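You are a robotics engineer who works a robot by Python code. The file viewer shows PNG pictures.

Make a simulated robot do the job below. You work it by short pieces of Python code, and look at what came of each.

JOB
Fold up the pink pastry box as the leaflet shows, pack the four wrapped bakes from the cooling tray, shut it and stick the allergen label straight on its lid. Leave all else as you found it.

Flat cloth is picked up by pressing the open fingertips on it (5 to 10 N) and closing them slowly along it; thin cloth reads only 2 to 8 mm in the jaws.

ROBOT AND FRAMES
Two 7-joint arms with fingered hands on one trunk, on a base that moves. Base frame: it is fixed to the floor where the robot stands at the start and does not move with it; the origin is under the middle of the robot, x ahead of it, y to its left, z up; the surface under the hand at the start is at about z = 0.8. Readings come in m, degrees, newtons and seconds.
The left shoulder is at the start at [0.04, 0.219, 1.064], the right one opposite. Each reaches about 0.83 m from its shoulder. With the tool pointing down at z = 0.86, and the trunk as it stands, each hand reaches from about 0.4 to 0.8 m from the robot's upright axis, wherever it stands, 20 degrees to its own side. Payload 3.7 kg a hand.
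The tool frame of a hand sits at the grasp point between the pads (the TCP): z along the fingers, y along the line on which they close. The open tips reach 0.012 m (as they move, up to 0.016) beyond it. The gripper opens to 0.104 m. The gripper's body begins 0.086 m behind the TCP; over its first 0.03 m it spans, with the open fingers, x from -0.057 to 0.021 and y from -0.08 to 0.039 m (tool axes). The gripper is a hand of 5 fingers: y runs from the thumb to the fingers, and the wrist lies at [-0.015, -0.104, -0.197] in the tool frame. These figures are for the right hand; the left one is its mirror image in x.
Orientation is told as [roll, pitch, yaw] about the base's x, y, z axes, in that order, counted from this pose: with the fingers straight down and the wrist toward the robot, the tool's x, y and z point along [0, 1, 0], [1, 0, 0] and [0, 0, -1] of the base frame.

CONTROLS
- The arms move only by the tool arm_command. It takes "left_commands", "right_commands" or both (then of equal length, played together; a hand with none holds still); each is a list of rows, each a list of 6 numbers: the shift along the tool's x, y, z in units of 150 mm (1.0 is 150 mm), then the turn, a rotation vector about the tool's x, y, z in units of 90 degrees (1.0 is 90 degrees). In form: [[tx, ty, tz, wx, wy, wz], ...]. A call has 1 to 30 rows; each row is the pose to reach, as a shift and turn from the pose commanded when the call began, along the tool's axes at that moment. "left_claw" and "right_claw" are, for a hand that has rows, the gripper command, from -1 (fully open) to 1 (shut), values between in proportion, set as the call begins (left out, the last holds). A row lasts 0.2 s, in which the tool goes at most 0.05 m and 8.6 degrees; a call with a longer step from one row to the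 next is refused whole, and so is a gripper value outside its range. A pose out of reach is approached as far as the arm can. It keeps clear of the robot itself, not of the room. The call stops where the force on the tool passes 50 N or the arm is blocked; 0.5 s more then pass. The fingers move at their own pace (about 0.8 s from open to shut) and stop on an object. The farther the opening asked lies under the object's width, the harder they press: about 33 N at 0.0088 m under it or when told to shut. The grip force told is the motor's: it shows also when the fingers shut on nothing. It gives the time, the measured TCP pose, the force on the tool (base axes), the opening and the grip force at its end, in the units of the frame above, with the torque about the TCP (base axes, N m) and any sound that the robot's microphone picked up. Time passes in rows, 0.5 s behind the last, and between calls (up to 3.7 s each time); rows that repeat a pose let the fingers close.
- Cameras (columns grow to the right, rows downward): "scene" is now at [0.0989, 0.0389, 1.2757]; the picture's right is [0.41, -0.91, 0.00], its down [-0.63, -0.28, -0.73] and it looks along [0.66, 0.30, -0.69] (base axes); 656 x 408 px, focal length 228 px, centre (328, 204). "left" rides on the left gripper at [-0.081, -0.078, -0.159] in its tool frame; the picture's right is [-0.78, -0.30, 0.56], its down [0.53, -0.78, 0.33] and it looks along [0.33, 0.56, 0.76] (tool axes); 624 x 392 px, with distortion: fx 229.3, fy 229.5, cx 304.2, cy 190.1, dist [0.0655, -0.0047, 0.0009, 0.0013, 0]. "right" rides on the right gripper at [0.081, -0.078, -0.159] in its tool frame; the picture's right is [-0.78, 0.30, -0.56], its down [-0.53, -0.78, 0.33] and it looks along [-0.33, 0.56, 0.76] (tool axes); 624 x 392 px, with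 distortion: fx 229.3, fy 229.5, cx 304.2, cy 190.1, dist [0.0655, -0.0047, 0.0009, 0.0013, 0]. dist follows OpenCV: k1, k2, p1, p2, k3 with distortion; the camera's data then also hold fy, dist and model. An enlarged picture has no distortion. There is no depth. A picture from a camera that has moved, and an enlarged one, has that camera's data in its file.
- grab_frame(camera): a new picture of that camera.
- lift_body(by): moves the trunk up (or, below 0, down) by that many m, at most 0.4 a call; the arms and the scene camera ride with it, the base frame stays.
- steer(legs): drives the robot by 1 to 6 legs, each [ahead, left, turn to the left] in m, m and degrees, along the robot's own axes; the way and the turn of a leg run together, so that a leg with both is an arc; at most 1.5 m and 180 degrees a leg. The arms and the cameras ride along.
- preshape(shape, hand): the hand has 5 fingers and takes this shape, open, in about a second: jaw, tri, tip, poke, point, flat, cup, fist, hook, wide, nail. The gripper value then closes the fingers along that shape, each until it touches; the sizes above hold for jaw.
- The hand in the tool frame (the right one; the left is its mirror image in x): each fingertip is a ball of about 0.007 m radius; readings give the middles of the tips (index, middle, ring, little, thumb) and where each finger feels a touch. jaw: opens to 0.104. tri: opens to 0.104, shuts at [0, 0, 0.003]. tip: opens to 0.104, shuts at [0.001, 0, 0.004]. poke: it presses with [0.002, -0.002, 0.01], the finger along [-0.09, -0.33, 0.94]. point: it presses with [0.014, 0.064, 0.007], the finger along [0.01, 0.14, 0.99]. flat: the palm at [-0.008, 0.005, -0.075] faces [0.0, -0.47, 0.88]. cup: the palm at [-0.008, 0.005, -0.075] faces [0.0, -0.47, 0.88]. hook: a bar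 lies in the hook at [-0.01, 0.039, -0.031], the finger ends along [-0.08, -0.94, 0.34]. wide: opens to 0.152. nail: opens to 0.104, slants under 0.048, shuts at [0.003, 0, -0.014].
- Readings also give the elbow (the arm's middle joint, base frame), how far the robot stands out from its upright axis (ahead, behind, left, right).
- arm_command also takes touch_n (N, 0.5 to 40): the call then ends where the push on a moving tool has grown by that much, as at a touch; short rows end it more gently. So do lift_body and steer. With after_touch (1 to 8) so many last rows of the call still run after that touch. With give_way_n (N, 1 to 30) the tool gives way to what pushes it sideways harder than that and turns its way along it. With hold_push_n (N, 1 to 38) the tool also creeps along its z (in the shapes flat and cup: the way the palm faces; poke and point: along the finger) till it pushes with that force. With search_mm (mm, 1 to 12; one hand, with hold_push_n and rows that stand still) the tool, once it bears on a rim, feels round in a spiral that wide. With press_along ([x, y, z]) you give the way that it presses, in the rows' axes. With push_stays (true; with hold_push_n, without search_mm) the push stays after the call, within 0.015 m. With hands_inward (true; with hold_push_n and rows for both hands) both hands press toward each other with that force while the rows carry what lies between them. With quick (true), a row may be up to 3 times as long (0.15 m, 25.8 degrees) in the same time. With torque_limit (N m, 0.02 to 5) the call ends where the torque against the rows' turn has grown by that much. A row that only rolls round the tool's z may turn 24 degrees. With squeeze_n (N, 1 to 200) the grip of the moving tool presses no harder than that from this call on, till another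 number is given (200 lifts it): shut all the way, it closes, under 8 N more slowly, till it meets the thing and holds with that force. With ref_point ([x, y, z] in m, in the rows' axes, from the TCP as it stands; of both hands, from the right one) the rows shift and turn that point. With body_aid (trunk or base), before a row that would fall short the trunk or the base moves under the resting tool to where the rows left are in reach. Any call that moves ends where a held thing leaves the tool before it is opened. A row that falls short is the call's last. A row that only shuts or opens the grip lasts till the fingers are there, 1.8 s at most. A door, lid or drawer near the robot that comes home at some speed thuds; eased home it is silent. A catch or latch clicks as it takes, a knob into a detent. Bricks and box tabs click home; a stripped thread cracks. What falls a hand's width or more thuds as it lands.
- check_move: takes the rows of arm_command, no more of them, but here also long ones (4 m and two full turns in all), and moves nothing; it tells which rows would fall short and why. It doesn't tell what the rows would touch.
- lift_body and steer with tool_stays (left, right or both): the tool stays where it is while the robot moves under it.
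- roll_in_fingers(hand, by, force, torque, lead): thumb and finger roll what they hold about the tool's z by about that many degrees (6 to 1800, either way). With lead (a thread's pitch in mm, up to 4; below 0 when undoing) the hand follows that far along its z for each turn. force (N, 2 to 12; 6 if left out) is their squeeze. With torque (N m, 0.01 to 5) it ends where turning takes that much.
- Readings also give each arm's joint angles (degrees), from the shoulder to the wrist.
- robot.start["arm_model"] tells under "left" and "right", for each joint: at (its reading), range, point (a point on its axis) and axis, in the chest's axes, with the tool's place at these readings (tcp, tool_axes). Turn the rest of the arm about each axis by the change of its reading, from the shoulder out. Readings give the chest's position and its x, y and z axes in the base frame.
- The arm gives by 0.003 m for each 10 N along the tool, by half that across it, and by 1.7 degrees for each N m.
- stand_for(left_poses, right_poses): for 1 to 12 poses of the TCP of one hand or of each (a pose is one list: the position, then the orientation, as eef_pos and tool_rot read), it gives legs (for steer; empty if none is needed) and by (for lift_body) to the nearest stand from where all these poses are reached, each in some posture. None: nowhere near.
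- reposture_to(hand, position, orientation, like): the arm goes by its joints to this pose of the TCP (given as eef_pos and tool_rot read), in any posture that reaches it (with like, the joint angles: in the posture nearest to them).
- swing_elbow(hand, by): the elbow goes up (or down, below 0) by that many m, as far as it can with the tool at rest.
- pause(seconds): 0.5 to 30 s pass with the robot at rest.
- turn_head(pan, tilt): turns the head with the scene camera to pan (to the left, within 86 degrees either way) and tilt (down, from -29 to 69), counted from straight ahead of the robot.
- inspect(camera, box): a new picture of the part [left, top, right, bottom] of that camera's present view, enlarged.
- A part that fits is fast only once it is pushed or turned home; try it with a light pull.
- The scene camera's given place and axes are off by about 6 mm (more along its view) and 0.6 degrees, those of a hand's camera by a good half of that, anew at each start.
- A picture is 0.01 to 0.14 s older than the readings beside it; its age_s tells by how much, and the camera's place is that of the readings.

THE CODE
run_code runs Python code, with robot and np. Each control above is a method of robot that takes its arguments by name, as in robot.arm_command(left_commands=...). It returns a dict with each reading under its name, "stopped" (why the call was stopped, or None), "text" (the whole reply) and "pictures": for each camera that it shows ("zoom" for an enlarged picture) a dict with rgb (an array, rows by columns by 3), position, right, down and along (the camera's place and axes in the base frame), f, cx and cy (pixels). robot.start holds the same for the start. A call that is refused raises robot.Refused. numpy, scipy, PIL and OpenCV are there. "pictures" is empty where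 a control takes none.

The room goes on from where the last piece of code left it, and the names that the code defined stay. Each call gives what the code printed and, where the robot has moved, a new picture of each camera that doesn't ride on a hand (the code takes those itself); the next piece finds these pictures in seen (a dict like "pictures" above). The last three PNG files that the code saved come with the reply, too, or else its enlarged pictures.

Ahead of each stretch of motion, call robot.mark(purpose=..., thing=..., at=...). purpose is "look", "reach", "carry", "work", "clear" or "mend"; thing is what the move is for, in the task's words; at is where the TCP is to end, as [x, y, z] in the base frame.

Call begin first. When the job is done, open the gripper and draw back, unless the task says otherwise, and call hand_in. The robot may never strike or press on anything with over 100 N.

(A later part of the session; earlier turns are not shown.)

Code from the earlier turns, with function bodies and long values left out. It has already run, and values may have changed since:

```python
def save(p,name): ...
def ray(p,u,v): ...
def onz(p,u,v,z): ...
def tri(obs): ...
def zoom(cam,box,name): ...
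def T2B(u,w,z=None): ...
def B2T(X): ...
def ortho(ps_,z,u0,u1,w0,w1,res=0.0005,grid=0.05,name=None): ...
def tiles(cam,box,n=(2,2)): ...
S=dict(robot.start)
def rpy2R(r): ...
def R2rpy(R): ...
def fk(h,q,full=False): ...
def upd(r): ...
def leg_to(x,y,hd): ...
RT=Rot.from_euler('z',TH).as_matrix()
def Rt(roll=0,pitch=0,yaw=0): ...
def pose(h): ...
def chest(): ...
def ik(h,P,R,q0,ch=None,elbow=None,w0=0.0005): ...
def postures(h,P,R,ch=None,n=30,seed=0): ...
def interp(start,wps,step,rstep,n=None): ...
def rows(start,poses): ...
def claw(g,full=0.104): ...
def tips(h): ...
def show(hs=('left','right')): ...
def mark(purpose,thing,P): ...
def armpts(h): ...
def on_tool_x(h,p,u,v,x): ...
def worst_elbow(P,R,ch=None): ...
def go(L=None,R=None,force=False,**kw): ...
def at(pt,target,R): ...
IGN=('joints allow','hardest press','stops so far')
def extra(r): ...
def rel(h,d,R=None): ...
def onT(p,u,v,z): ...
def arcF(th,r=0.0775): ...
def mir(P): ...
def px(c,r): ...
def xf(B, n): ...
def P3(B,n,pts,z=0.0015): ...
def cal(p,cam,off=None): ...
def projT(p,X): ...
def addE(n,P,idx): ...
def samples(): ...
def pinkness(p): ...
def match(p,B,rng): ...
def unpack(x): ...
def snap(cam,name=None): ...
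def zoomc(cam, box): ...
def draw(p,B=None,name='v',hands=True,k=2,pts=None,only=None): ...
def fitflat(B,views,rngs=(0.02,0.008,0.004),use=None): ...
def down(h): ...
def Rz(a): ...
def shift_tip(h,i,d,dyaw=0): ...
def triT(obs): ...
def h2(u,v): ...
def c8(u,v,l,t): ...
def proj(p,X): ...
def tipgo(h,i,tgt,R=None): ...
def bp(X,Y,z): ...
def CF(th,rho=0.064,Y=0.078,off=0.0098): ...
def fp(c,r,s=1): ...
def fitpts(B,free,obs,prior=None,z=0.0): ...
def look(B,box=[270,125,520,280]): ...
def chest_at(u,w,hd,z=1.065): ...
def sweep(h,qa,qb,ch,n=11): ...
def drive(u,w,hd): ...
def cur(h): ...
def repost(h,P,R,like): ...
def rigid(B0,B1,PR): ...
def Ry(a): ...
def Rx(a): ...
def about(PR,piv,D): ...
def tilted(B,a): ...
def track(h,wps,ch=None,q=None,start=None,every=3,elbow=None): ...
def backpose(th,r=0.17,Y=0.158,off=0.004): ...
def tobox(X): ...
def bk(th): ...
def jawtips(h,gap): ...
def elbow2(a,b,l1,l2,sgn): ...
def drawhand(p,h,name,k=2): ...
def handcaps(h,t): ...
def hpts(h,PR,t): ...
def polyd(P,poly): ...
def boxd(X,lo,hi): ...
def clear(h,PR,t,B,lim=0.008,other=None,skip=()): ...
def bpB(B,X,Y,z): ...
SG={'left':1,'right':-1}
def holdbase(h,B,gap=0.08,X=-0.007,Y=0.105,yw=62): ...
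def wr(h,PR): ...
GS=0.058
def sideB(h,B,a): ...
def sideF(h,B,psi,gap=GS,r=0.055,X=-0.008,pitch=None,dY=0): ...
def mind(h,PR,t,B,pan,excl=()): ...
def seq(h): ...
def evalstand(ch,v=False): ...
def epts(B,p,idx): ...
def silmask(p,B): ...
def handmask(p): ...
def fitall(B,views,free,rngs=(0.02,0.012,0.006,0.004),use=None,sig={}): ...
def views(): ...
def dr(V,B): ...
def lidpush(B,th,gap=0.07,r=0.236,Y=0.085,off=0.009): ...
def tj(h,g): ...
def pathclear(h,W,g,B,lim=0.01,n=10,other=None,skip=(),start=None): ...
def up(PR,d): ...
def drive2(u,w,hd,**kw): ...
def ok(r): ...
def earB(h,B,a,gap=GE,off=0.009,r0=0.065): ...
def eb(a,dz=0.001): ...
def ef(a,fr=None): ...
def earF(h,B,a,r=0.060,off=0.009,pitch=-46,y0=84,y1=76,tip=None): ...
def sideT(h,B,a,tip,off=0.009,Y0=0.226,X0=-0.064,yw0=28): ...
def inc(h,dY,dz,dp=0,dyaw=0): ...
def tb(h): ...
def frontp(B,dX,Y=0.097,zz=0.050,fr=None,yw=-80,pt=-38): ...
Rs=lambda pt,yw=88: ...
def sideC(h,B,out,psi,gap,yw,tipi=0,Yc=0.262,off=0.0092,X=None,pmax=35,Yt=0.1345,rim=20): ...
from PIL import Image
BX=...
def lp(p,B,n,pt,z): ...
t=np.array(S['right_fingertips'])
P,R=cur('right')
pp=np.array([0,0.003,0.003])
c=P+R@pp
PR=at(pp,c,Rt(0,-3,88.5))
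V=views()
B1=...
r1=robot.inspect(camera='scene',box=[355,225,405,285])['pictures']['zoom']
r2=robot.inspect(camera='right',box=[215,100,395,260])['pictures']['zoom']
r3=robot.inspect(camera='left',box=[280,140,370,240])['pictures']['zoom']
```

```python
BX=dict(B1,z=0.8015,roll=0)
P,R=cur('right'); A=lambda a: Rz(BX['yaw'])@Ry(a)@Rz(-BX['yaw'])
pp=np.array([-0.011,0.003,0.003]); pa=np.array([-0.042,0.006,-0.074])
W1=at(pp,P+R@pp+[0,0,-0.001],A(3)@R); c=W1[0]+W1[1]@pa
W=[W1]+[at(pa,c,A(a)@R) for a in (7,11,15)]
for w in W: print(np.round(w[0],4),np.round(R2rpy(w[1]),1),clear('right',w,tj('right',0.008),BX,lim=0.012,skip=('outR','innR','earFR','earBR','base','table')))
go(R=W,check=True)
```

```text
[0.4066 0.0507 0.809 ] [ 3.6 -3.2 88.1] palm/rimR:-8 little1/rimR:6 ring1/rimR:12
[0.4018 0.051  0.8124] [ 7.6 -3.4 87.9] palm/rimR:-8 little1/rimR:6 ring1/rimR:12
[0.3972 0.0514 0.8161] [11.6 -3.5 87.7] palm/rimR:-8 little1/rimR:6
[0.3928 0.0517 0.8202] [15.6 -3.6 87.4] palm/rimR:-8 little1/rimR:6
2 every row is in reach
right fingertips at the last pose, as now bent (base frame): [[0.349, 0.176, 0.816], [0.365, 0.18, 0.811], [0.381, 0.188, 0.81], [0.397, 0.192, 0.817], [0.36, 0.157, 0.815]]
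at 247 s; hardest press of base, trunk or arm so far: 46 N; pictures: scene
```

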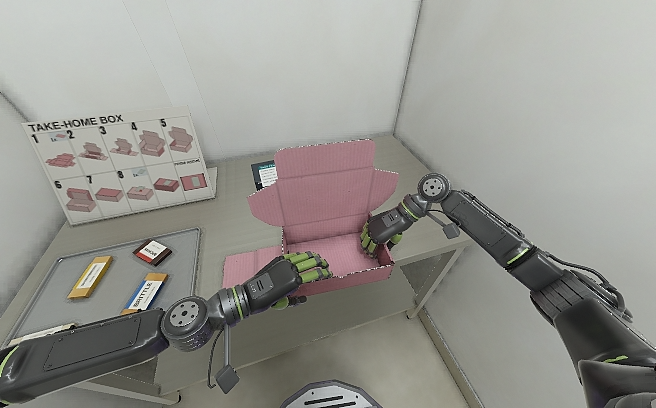

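```python
mark('work','right rim of the box',W[-1][0])
r=go(R=W,rstep=2,hold=3,hold_push_n=28,press_along=down('right'))
tb('right')
def look3(a=[355,225,405,285],b=[215,100,395,260],c=[280,140,370,240]):
    global r1,r2,r3
    r1=robot.inspect(camera='scene',box=a)['pictures']['zoom']
    r2=robot.inspect(camera='right',box=b)['pictures']['zoom']
    r3=robot.inspect(camera='left',box=c)['pictures']['zoom']
    for p,n in((r1,'a'),(r2,'r'),(r3,'l')): Image.fromarray(p['rgb']).resize((p['rgb'].shape[1]*2,p['rgb'].shape[0]*2),Image.LANCZOS).save(n+'.png')
look3()
```

```text
stopped: None {'left_mean force': [0.24, -0.2, 0.1], 'right_mean force': [7.21, 2.81, 25.72], 'right_touch': [[0.0062, 0.0052, 0.0019], [-0.0145, 0.0066, 0.007], [-0.0313, 0.0099, 0.0045], None, [-0.0011, -0.0052, 0.0021]]}
right P [0.3967 0.0528 0.8136] rpy [12.6 -3.7 87.9] F [ 6.6  0.7 26.6] T [-0.   -1.08  0.1 ] gap 0.0142 ff 5.8 el [ 0.17 -0.13  0.97] q [ 43  39 -41  83  96 -94 -63]
[[-0.0263, -0.1107, 0.0112], [-0.0086, -0.1117, 0.0093], [0.0075, -0.1094, 0.0086], [0.0245, -0.1051, 0.0157], [-0.0184, -0.1325, 0.0092]]
at 249 s; hardest press of base, trunk or arm so far: 46 N; pictures: scene, a.png, r.png, l.png
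```

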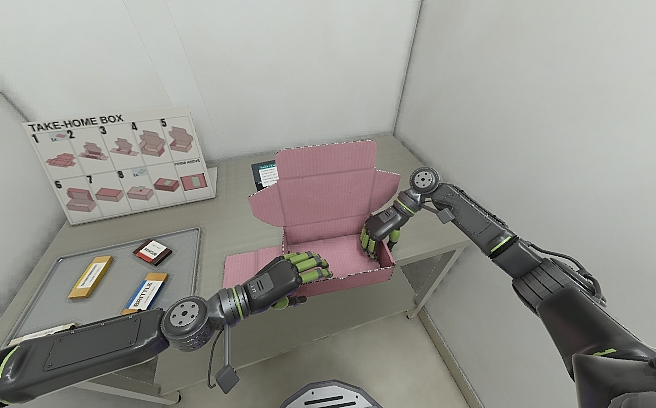

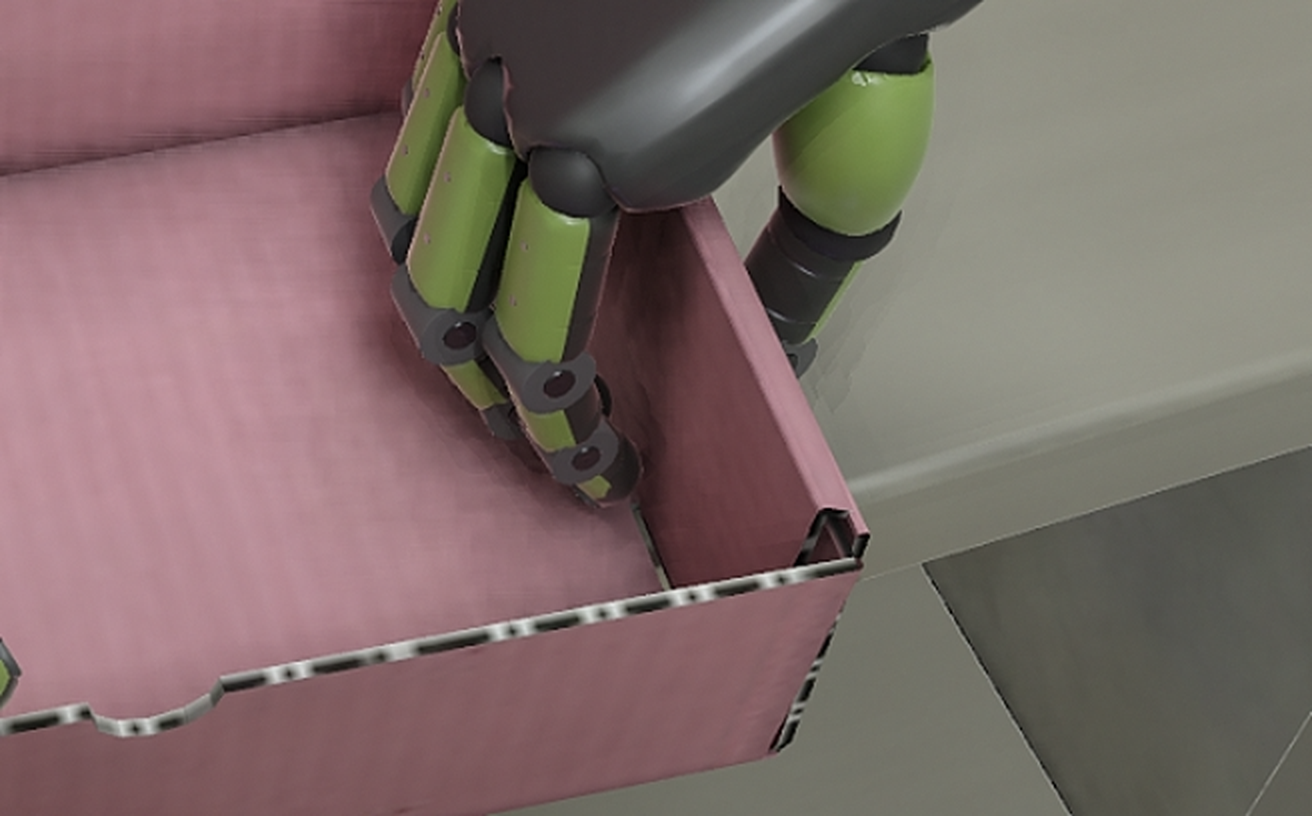

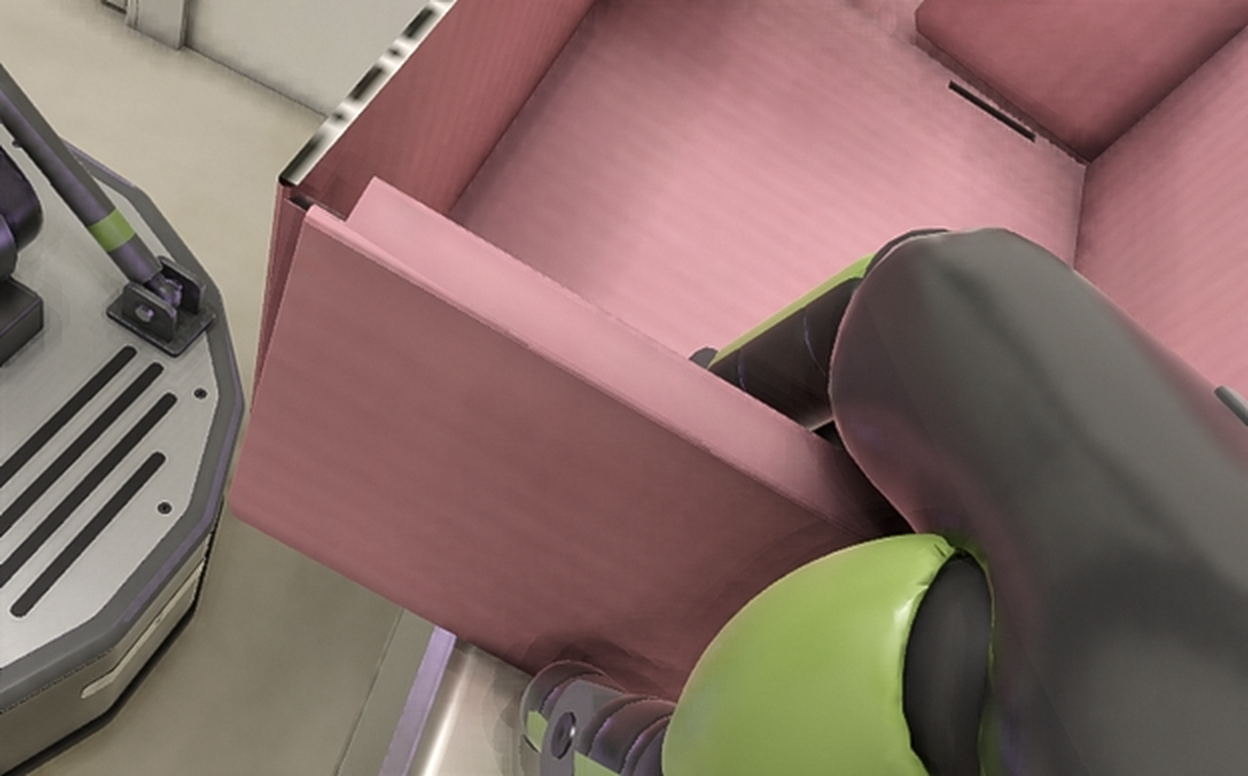

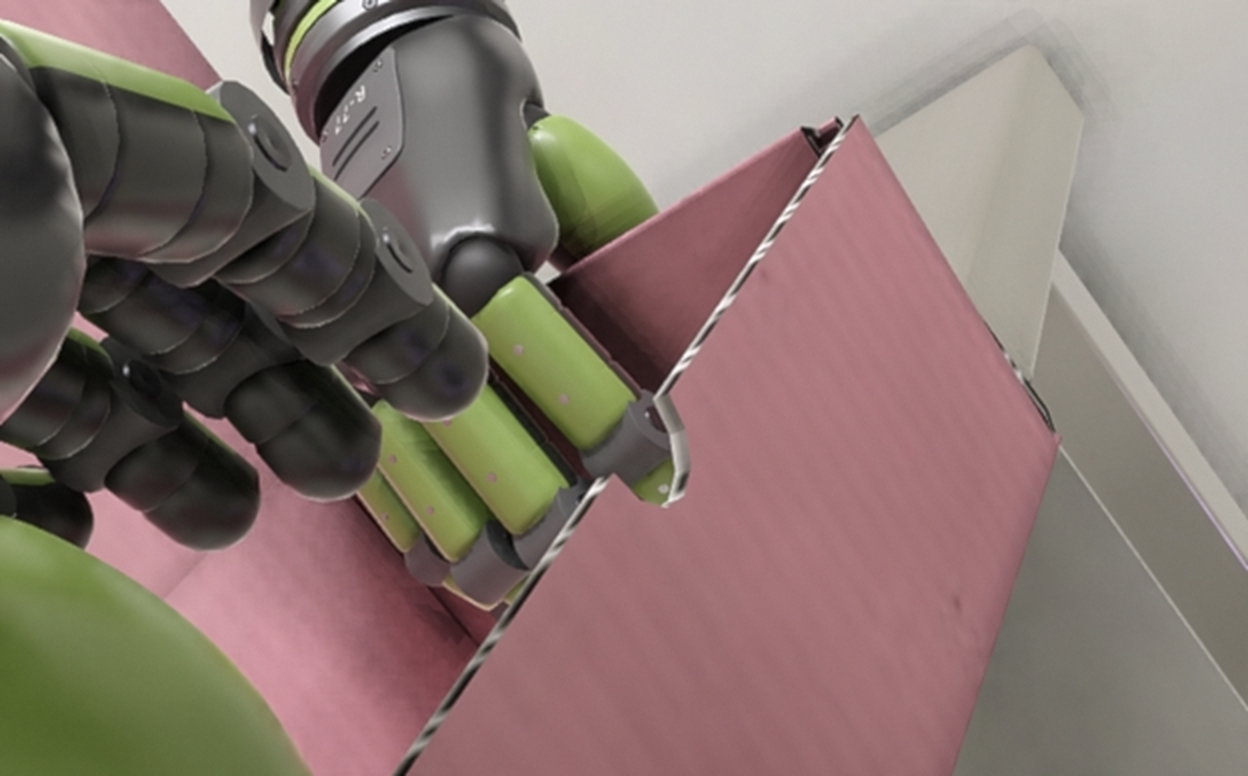

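```python
r1=robot.inspect(camera='scene',box=[380,250,404,274])['pictures']['zoom']
r2=robot.inspect(camera='right',box=[225,125,275,165])['pictures']['zoom']
r3=robot.inspect(camera='left',box=[338,146,362,170])['pictures']['zoom']
for p,n in((r1,'a'),(r2,'r'),(r3,'l')): Image.fromarray(p['rgb']).resize((p['rgb'].shape[1]*2,p['rgb'].shape[0]*2),Image.LANCZOS).save(n+'.png')
V=views()
B1=dict(BX,u=0.421)
B1=fitall(B1,V,['u','w','z','yaw','roll','front','back','lid','flapL'],use=['base','front','back','lid','flapL','flapR','innL','outL','outR'])
for p in (r1,r2,r3):
    o=P3(B1,'outR',(-0.0802,-0.2033),0)[0]; Rb=xf(B1,'base')[0]; o2=projT(p,o[None])[0]*2
    print(np.round(o2),[np.round((projT(p,(o+Rb[:,i]*0.001)[None])[0]*2-o2),1).tolist() for i in range(3)])
```

```text
{'u': 0.4229, 'w': 0.1725, 'z': 0.8028, 'yaw': -5.2, 'roll': 0.5, 'front': 85.4, 'back': 86.0, 'lid': 3.1, 'flapL': 9.9} res 0.7 mm {'base': 55, 'front': 104, 'back': 8, 'lid': 2, 'flapL': 39, 'outL': 13, 'innL': 21, 'flapR': 23, 'outR': 33}
[608. 440.] [[-5.6, -12.0], [-12.9, 2.6], [2.8, -7.3]]
[524. 282.] [[30.9, 17.8], [16.4, -20.4], [6.5, -22.8]]
[715. 318.] [[-17.1, 10.4], [-5.5, 7.6], [-12.1, -17.1]]
at 249 s; hardest press of base, trunk or arm so far: 46 N; pictures: a.png, r.png, l.png
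```

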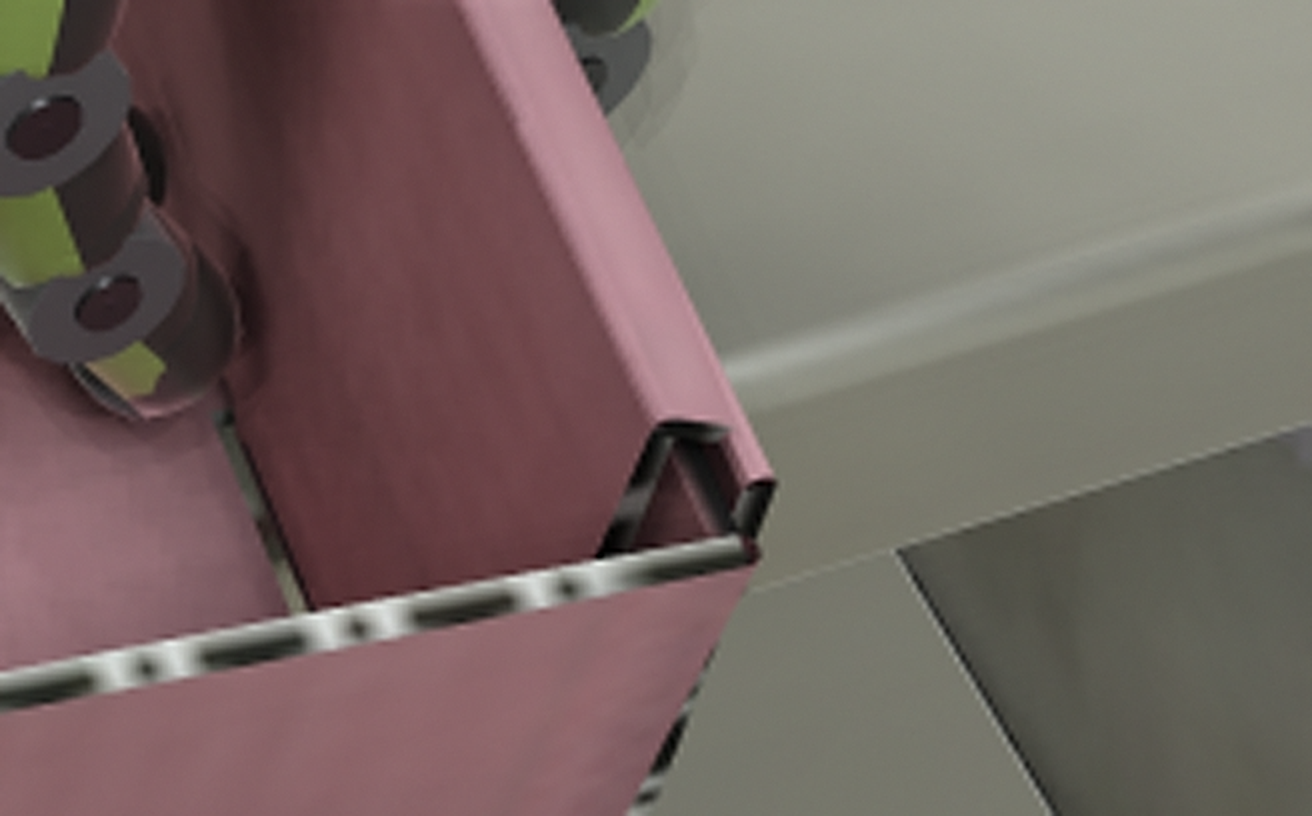

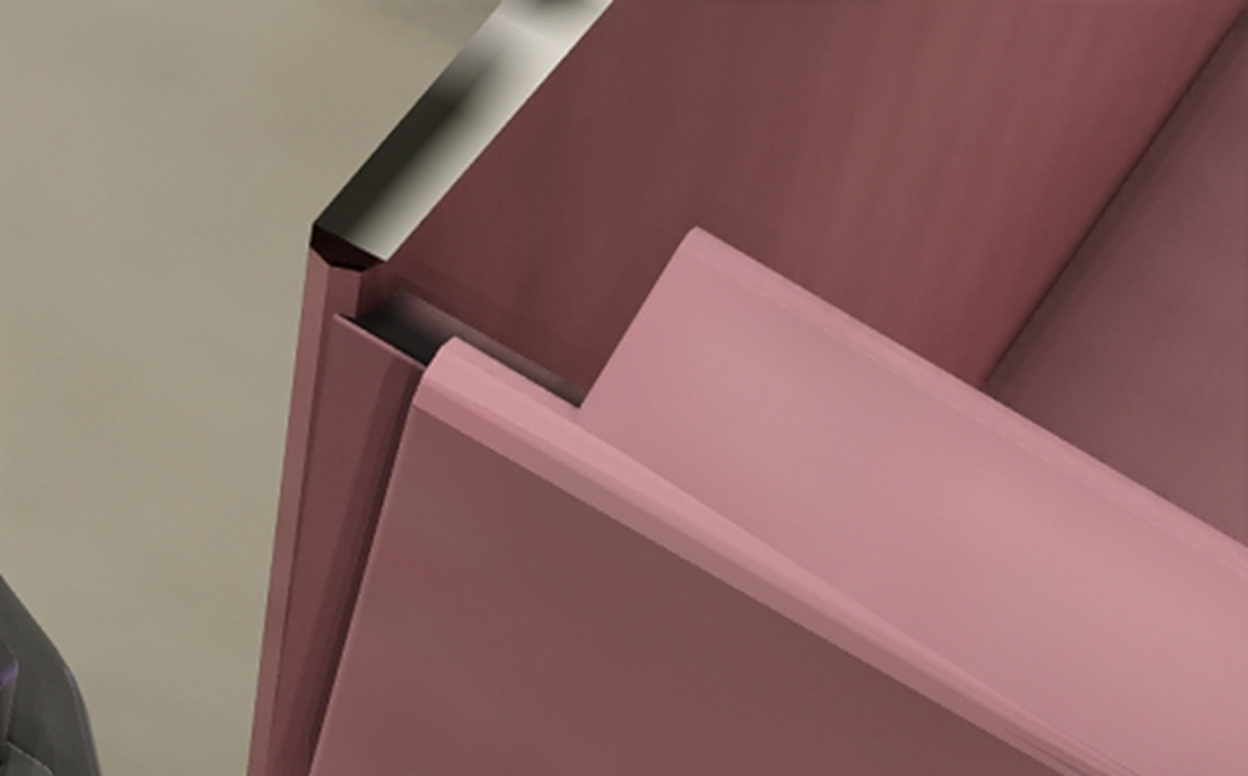

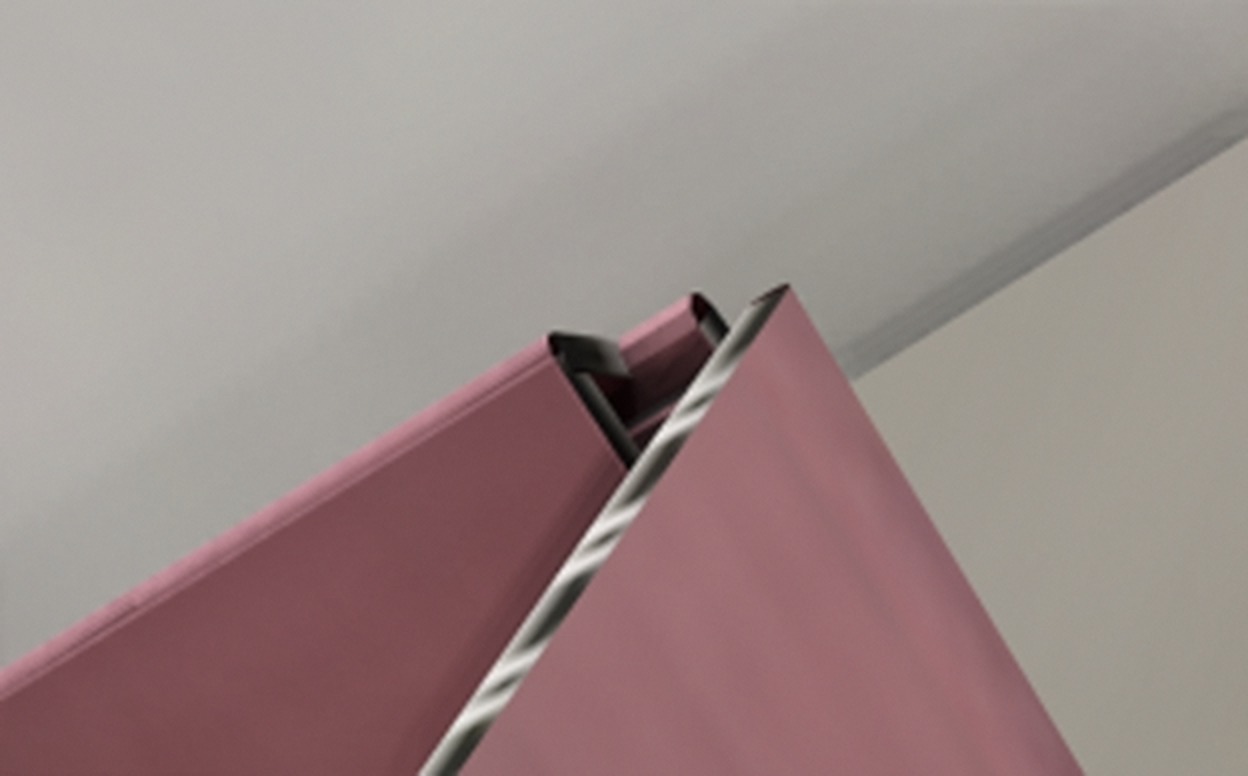

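```python
BX=dict(B1,z=0.8015,roll=0,rimR=61,innR=119)
P,R=cur('right'); pa=np.array([-0.05,0.006,-0.078]); c=P+R@pa
W=[at(pa,c,A(a)@R) for a in (3,6,9)]
for w in W: print(np.round(w[0],4),np.round(R2rpy(w[1]),1),clear('right',w,tj('right',0.008),BX,lim=0.015,skip=('outR','innR','earFR','earBR','base','table','rimR')))
r=go(R=W,rstep=1.6,hold=3,hold_push_n=36,press_along=down('right'))
tb('right')
r1=robot.inspect(camera='scene',box=[365,238,405,278])['pictures']['zoom']
r3=robot.inspect(camera='left',box=[338,146,362,170])['pictures']['zoom']
for p,n in((r1,'a'),(r3,'l')): Image.fromarray(p['rgb']).resize((p['rgb'].shape[1]*2,p['rgb'].shape[0]*2),Image.LANCZOS).save(n+'.png')
```

```text
[0.3917 0.0533 0.8093] [17.4 -3.8 87.4] cuff/flapR:5
[0.3886 0.0535 0.813 ] [20.4 -3.9 87.2] cuff/flapR:1
[0.3858 0.0538 0.817 ] [23.4 -4.  87. ] cuff/flapR:-3
stopped: None {'left_mean force': [-0.4, 0.01, -0.32], 'right_mean force': [6.71, 2.33, 34.96], 'right_touch': [[0.0061, 0.0042, 0.0033], [-0.0147, 0.0074, 0.011], [-0.0305, 0.0102, 0.0052], None, [-0.001, -0.0063, 0.0031]], 'heard': 'click, click'}
right P [0.3889 0.0548 0.8168] rpy [19.7 -3.6 87.8] F [ 8.1 -0.1 36.3] T [-0.36 -2.01  0.27] gap 0.0108 ff 5.8 el [ 0.18 -0.13  0.96] q [ 45  36 -43  78  98 -99 -60]
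[[-0.03, -0.11, 0.0155], [-0.0146, -0.109, 0.0095], [0.0024, -0.1069, 0.0084], [0.0209, -0.1021, 0.0131], [-0.0226, -0.1306, 0.0124]]
at 251 s; hardest press of base, trunk or arm so far: 46 N; pictures: scene, a.png, l.png
```

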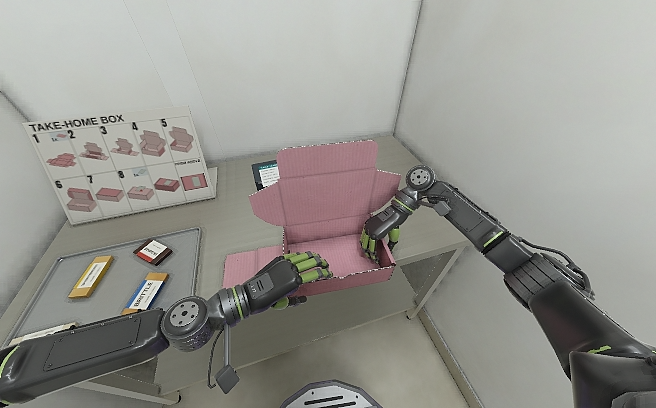

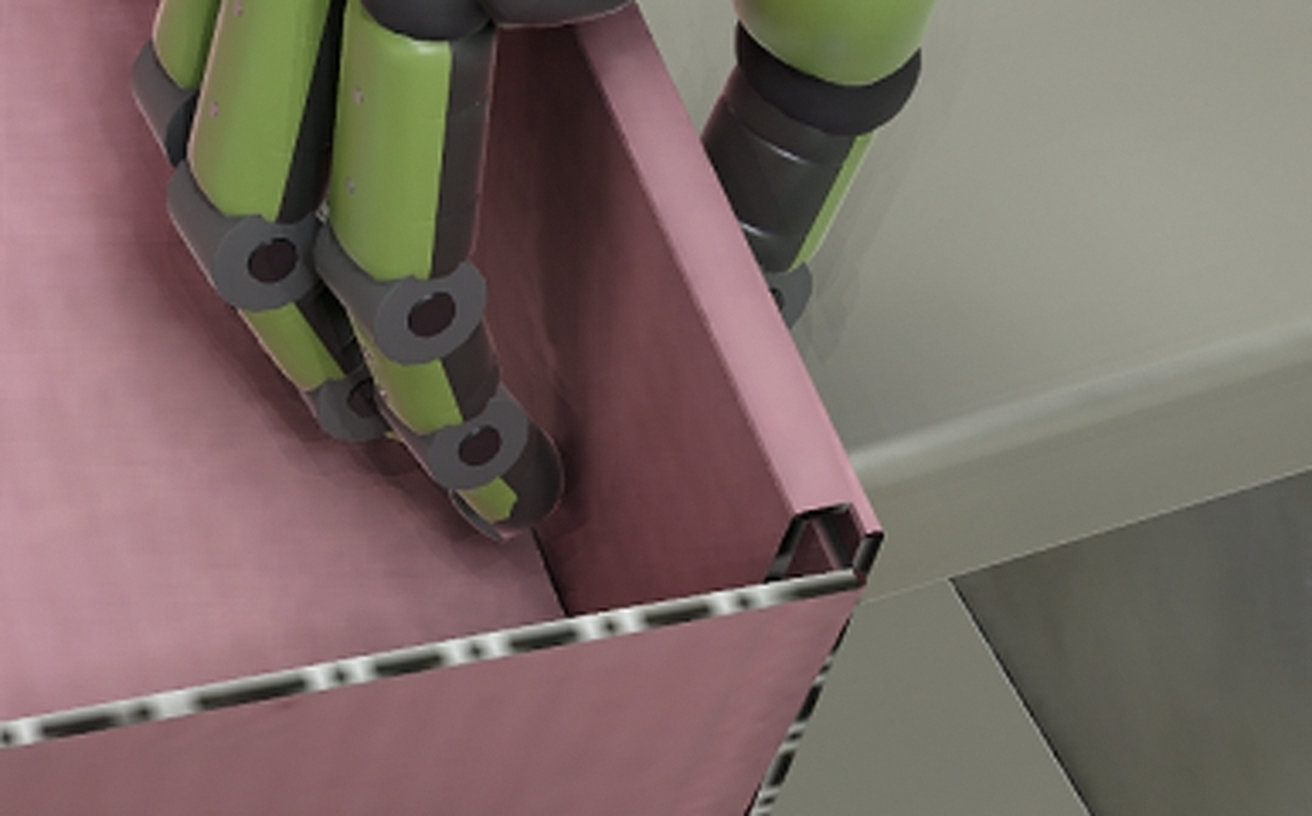

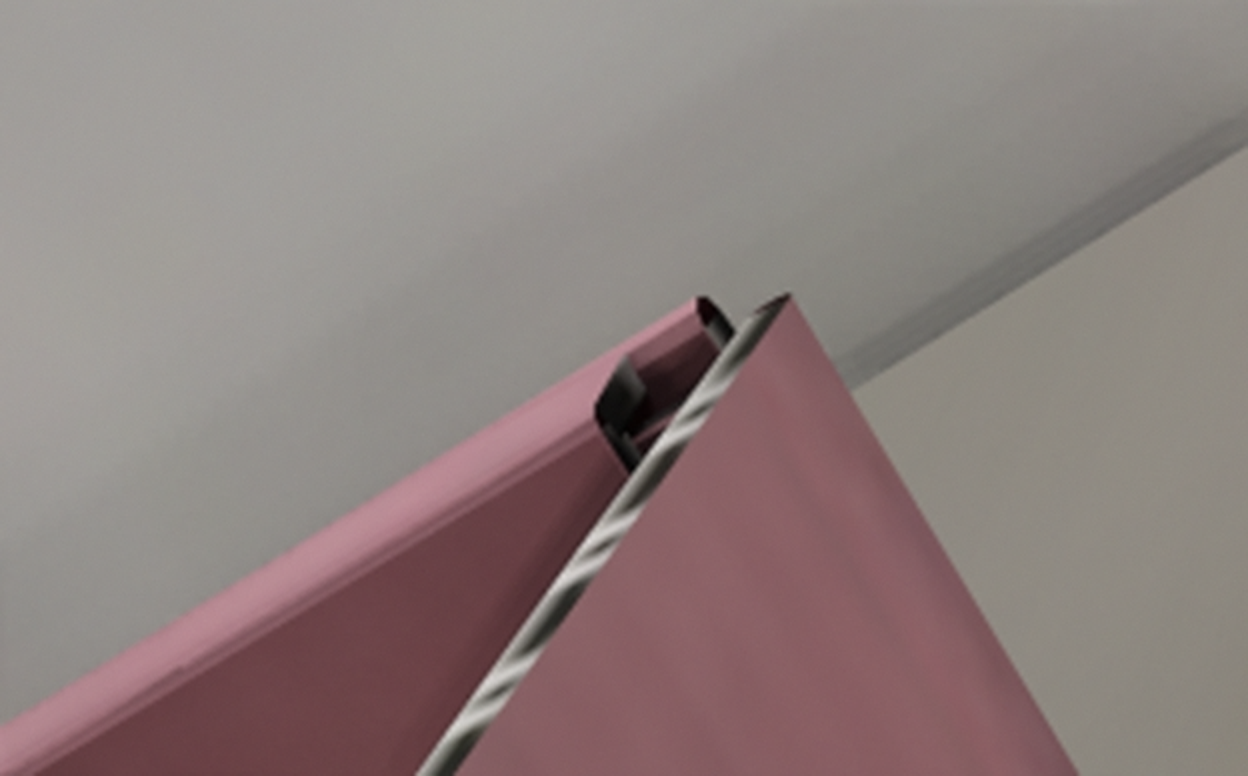

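```python
V=views()
B1=dict(BX,rimR=90,innR=90,outR=90,earFR=90,earBR=90)
B1=fitall(B1,V,['u','w','z','yaw','roll','front','back','lid','flapL','flapR'],use=['base','front','back','lid','flapL','flapR','innL','outL','outR'])
def inbox(B,n,pt,z=0):
    R_,t_=xf(B,'base'); return np.round((P3(B,n,pt,z)-t_)@R_,4)
print(inbox(B1,'flapL',[(0.2245,0.1823),(0.281,0.1823),(0.199,0.168)],0.0014))
dr(V,B1)
```

```text
{'u': 0.423, 'w': 0.1733, 'z': 0.8025, 'yaw': -5.4, 'roll': 1.0, 'front': 85.1, 'back': 85.4, 'lid': 3.0, 'flapL': 12.1, 'flapR': 0.6} res 0.5 mm {'base': 53, 'front': 100, 'back': 8, 'lid': 1, 'flapL': 37, 'outL': 13, 'innL': 24, 'flapR': 14, 'outR': 33}
[[0.0717 0.1805 0.1451]
 [0.0733 0.1805 0.2016]
 [0.074  0.1665 0.1195]]
at 251 s; hardest press of base, trunk or arm so far: 46 N; pictures: a.png, l.png, r.png
```

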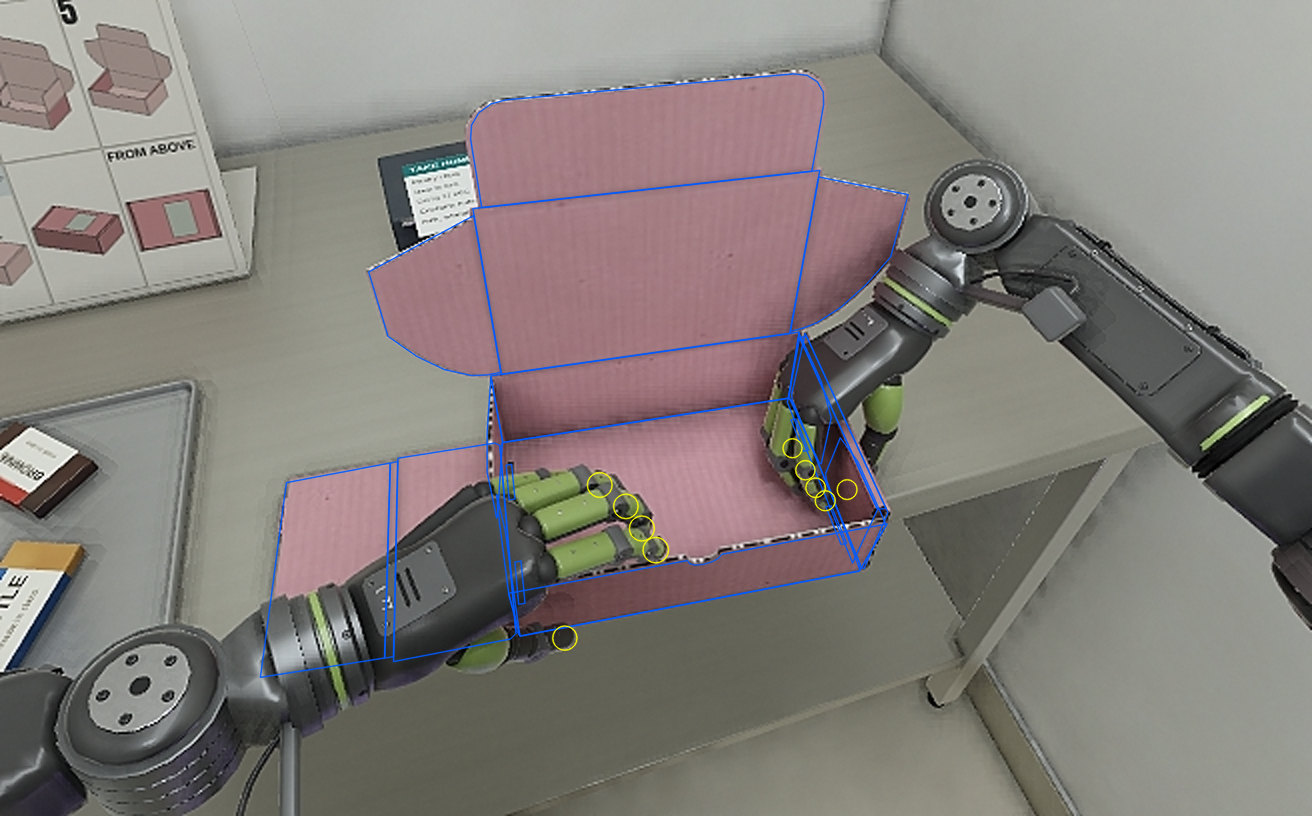

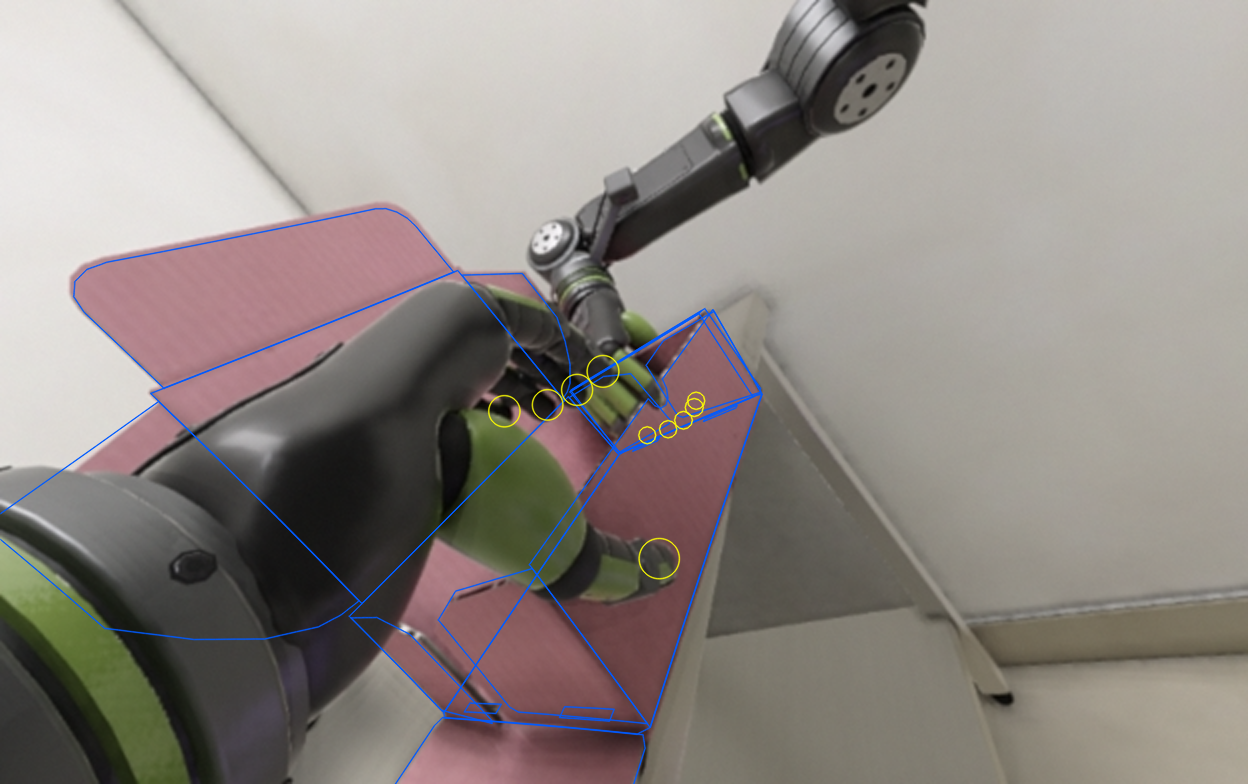

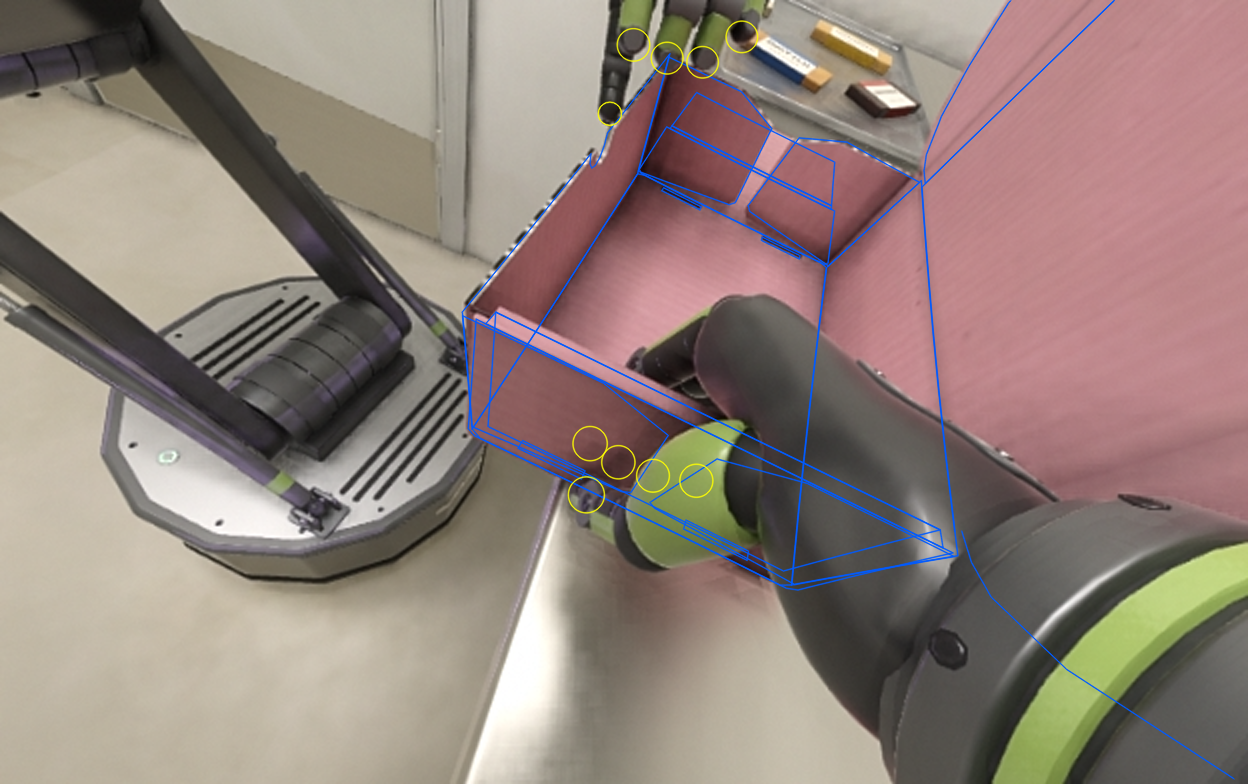

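```python
BX=dict(B1,flapL=11)
g=0.058; t=tj('left',g)
Rp=Rz(BX['yaw'])@Rt(0,-52,-12)
R_,t_=xf(BX,'base')
def bx(X,Y,z): return R_@np.array([X,Y,z])+t_
def flapPR(dX): return at(t[0],bx(0.0745-0.007+dX,0.168,0.158),Rp)
P,R=cur('left')
W=[(P+[-0.005,0.02,0.065],Rt(0,-46,-60)),flapPR(-0.04),flapPR(-0.008)]
for w in W: print(np.round(w[0],3),np.round(R2rpy(w[1])),wr('left',w))
pathclear('left',W,0.062,BX,lim=0.012,n=14)
print(clear('left',flapPR(0.0),t,BX,lim=0.012))
go(L=W+[flapPR(0.007)],check=True)
```

```text
[0.328 0.266 0.946] [ -0. -46. -60.] [0.234 0.458 1.008]
[0.444 0.348 0.937] [ -0. -52. -17.] [0.239 0.428 0.977]
[0.476 0.345 0.937] [ -0. -52. -17.] [0.271 0.425 0.977]
l 13 [0.476 0.345 0.937] middle2/flapL:2 index2/flapL:7
middle2/flapL:-4 index2/flapL:1 middle1/flapL:6 ring2/flapL:11
10 left hand would fall short: row 2, 3, 4, 5, 6, 7, 8 (row 2: joint 4 at its end (1 is at the shoulder); short by 0.007 m and 2.0 degrees; another posture of the arm reaches the last pose; with body_aid the robot looks for a place from which the rows are in reach)
left fingertips at the last pose, as now bent (base frame): [[0.396, 0.469, 0.969], [0.396, 0.486, 0.969], [0.394, 0.502, 0.972], [0.384, 0.517, 0.982], [0.343, 0.475, 0.903]]
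at 251 s; hardest press of base, trunk or arm so far: 46 N; pictures: scene
```

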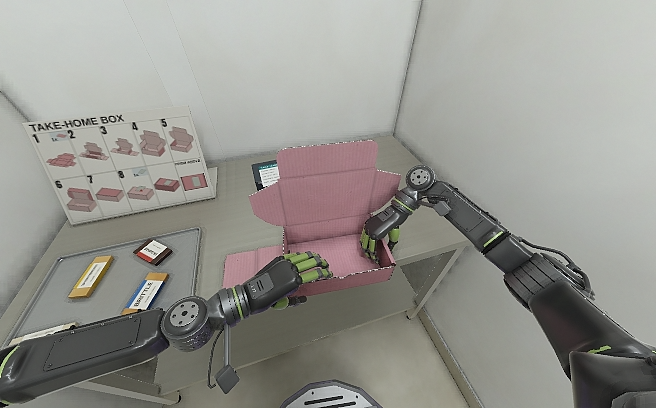

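```python
ch=np.array(S['chest position']); ax=np.array(S['chest axes'])
am=robot.start['arm_model']['left']
print(am if len(str(am))<1500 else str(am)[:1500])
```

```text
{'at': [50.5, 110.42, -26.12, 103.75, 107.03, -74.52, 4.34], 'range': [[-66.0, 170.0], [-23.0, 147.0], [-147.0, 147.0], [2.0, 144.0], [-164.0, 164.0], [-115.0, 115.0], [-172.0, 172.0]], 'point': [[0.0402, 0.148, 0.0009], [0.0402, 0.2165, 0.0011], [0.0146, 0.3056, 0.0225], [-0.0273, 0.5167, 0.0809], [0.0586, 0.5286, 0.1215], [0.2434, 0.5138, 0.1941], [0.2765, 0.514, 0.1502]], 'axis': [[0.0, -1.0, -0.0025], [0.6362, -0.0019, 0.7715], [0.2691, -0.9366, -0.2243], [0.369, 0.3154, -0.8743], [-0.9281, 0.0745, -0.3649], [-0.0604, -0.9969, -0.05], [-0.6018, -0.0036, 0.7986]], 'slides': [False, False, False, False, False, False, False], 'tcp': [0.3478, 0.4997, -0.0032], 'tool_axes': [[-0.0001, 1.0, 0.0044], [1.0, 0.0001, 0.0], [0.0, 0.0044, -1.0]]}
at 251 s; hardest press of base, trunk or arm so far: 46 N; pictures: none, as the robot has not moved
```

```python
def shoulder(h):
    ch=np.array(S['chest position']); ax=np.array(S['chest axes']); return RT.T@(ch+ax.T@np.array([0.0402,0.2165*SG[h],0.001]))
print(shoulder('left'),shoulder('right'))
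def wd(h,PR,d=np.zeros(3)): return round(float(np.linalg.norm(wr(h,PR)-shoulder(h)-d)),3)
B2=dict(BX,u=0.424,w=0.173,yaw=0,roll=0,z=0.8015)
tipL=tj('left',GS)[4]
print('cur',wd('left',cur('left')))
for a in (0,8,25,40,55,70,88,110,130,150,175):
    PR=sideT('left',B2,a,tipL); print(a,np.round(PR[0],3),np.round(R2rpy(PR[1])),wr('left',PR),wd('left',PR),clear('left',PR,tj('left',GS),sideB('left',B2,a),lim=0.006))
for pt,yw in [(-52,-12),(-35,-12),(-35,-40),(-25,-50),(-20,-60)]:
    Rp=Rz(BX['yaw'])@Rt(0,pt,yw); PR=at(t[1],bx(0.0675,0.168,0.158),Rp); print(pt,yw,np.round(PR[0],3),wd('left',PR),clear('left',PR,t,BX,lim=0.012))
```

```text
[0.0858 0.5141 1.1424] [0.014  0.0871 1.1431]
cur 0.293
0 [0.378 0.389 0.823] [  0. -52. -28.] [0.192 0.505 0.862] 0.3 thumb2/innL:-1 thumb1/innL:3
8 [0.378 0.39  0.838] [ -0. -53. -28.] [0.191 0.506 0.875] 0.287 thumb2/innL:0 thumb1/innL:4
25 [0.382 0.415 0.884] [  0. -54. -38.] [0.217 0.563 0.916] 0.266 thumb2/innL:0 thumb1/innL:3
40 [0.387 0.393 0.915] [  0. -51. -51.] [0.262 0.573 0.96 ] 0.26 thumb2/innL:0 thumb1/innL:5
55 [0.392 0.364 0.941] [  0. -47. -62.] [0.305 0.562 0.998] 0.267 thumb2/innL:0
70 [0.395 0.33  0.959] [  0. -44. -69.] [0.334 0.533 1.029] 0.274 thumb2/innL:0
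88 [0.399 0.286 0.971] [  0. -44. -77.] [0.366 0.496 1.041] 0.299 thumb2/innL:0
110 [0.399 0.26  0.971] [ -0. -44. -78.] [0.37  0.47  1.041] 0.305 thumb2/innL:0
130 [0.399 0.24  0.964] [ -0. -44. -78.] [0.37  0.45  1.033] 0.311 thumb2/innL:0
150 [0.399 0.224 0.95 ] [ -0. -44. -78.] [0.37  0.434 1.02 ] 0.32 thumb2/innL:0
175 [0.399 0.212 0.927] [ -0. -44. -78.] [0.37  0.422 0.997] 0.332 thumb2/innL:0 thumb1/innL:5
-52 -12 [0.478 0.328 0.938] 0.271 ring2/flapL:-2 middle2/flapL:1 index2/flapL:8 middle1/flapL:11 ring1/flapL:11
-35 -12 [0.472 0.33  0.946] 0.248 ring2/flapL:-3 ring1/flapL:-2 middle1/flapL:-1 middle2/flapL:1 index1/flapL:7 index2/flapL:8
-35 -40 [0.476 0.346 0.946] 0.278 ring2/flapL:-7 ring1/flapL:-7 middle1/flapL:0 middle2/flapL:1 little2/flapL:10
-25 -50 [0.477 0.353 0.952] 0.308 ring2/flapL:-5 middle1/flapL:-4 ring1/flapL:-4 middle2/flapL:-2 little2/flapL:9 little1/flapL:11
-20 -60 [0.481 0.359 0.955] 0.342 middle1/flapL:-4 ring2/flapL:-3 ring1/flapL:-3 middle2/flapL:-2 little2/flapL:10 little1/flapL:12
at 251 s; hardest press of base, trunk or arm so far: 46 N; pictures: none, as the robot has not moved
```

```python
Rp=Rz(BX['yaw'])@Rt(0,-48,-32)
def flapPR(dX): return at(t[2],bx(0.0738-0.007+dX,0.173,0.158),Rp)
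P,R=cur('left')
W=[(P+[0.012,0.025,0.05],Rt(0,-46,-74)),(np.array([0.41,0.32,0.94]),Rt(0,-48,-55)),flapPR(-0.01)]
print([wd('left',p) for p in interp(cur('left'),W,0.02,5,10)])
pathclear('left',W,0.064,BX,lim=0.012,n=14)
print(clear('left',flapPR(0.0),t,BX,lim=0.012))
r=go(L=W+[flapPR(0.007)],check=True)
```

```text
[0.282, 0.271, 0.264, 0.261, 0.259, 0.259, 0.259, 0.259, 0.26, 0.263]
l 0 [0.337 0.252 0.894] thumb2/front:9
l 1 [0.34  0.259 0.907] thumb2/front:5 thumb2/earFL:11
l 2 [0.343 0.265 0.92 ] thumb2/front:6 thumb2/earFL:10
l 13 [0.459 0.331 0.936] ring2/flapL:9
ring2/flapL:0 little2/flapL:7 ring1/flapL:7 middle2/flapL:10
7 every row is in reach
left fingertips at the last pose, as now bent (base frame): [[0.385, 0.44, 0.966], [0.391, 0.456, 0.966], [0.395, 0.472, 0.969], [0.391, 0.489, 0.979], [0.333, 0.466, 0.903]]
at 251 s; hardest press of base, trunk or arm so far: 46 N; pictures: scene
```

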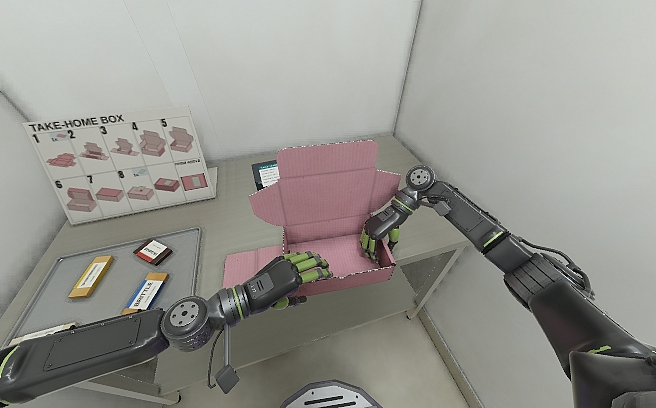

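```python
W=[(P+[0.002,0.022,0.052],Rt(0,-46,-74)),(np.array([0.41,0.32,0.942]),Rt(0,-48,-55)),flapPR(-0.01)]
mark('work','lid flap set back to clear the left wall',flapPR(0.008)[0])
r=ok(go(L=W,lg=0.058,step=0.03,quiet=True))
r=ok(go(L=[flapPR(0.009)],step=0.006))
show(['right'])
V=views()
B1=fitall(dict(BX,flapL=8,lid=2),V,['u','w','z','yaw','roll','front','back','lid','flapL','flapR'],use=['base','front','back','lid','flapL','flapR','innL','outL','outR'])
print(inbox(B1,'flapL',[(0.2245,0.1823),(0.281,0.1823),(0.199,0.168)],0.0014))
dr(V,B1)
```

```text
stopped: None {'right_touch': [[0.0059, 0.0039, 0.0029], [-0.0152, 0.0079, 0.011], [-0.0315, 0.0084, 0.005], None, [-0.0019, -0.0063, 0.0023]]}
stopped: None {'left_touch': [None, None, [0.0317, 0.0415, 0.005], None, None], 'right_touch': [[0.0056, 0.004, 0.0025], [-0.0147, 0.0074, 0.0124], [-0.0306, 0.0083, 0.0051], None, [-0.002, -0.0068, 0.0017]]}
left P [0.4744 0.3304 0.9356] rpy [ -0.2 -48.  -36.9] F [-0.5  0.4  0.2] T [-0.02 -0.03  0.  ] gap 0.0585 ff 0.0 el [0.26 0.76 1.03] q [ 50  61 -82 134 148  45 -86]
right P [0.3887 0.055  0.8167] rpy [19.8 -3.7 87.8] F [ 7.5  1.2 35.4] T [-0.41 -2.05  0.33] gap 0.0113 ff 5.9 el [ 0.18 -0.13  0.97] q [ 45  36 -43  78  98 -99 -60]
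{'u': 0.4228, 'w': 0.1733, 'z': 0.8037, 'yaw': -5.5, 'roll': 0.6, 'front': 85.6, 'back': 86.1, 'lid': 2.4, 'flapL': 6.0, 'flapR': 0.7} res 0.5 mm {'base': 34, 'front': 73, 'back': 11, 'lid': 3, 'flapL': 37, 'outL': 26, 'innL': 8, 'flapR': 39, 'outR': 26}
[[0.0779 0.1818 0.145 ]
 [0.0794 0.1818 0.2015]
 [0.0787 0.1675 0.1195]]
at 255 s; hardest press of base, trunk or arm so far: 46 N; pictures: scene, a.png, l.png, r.png
```

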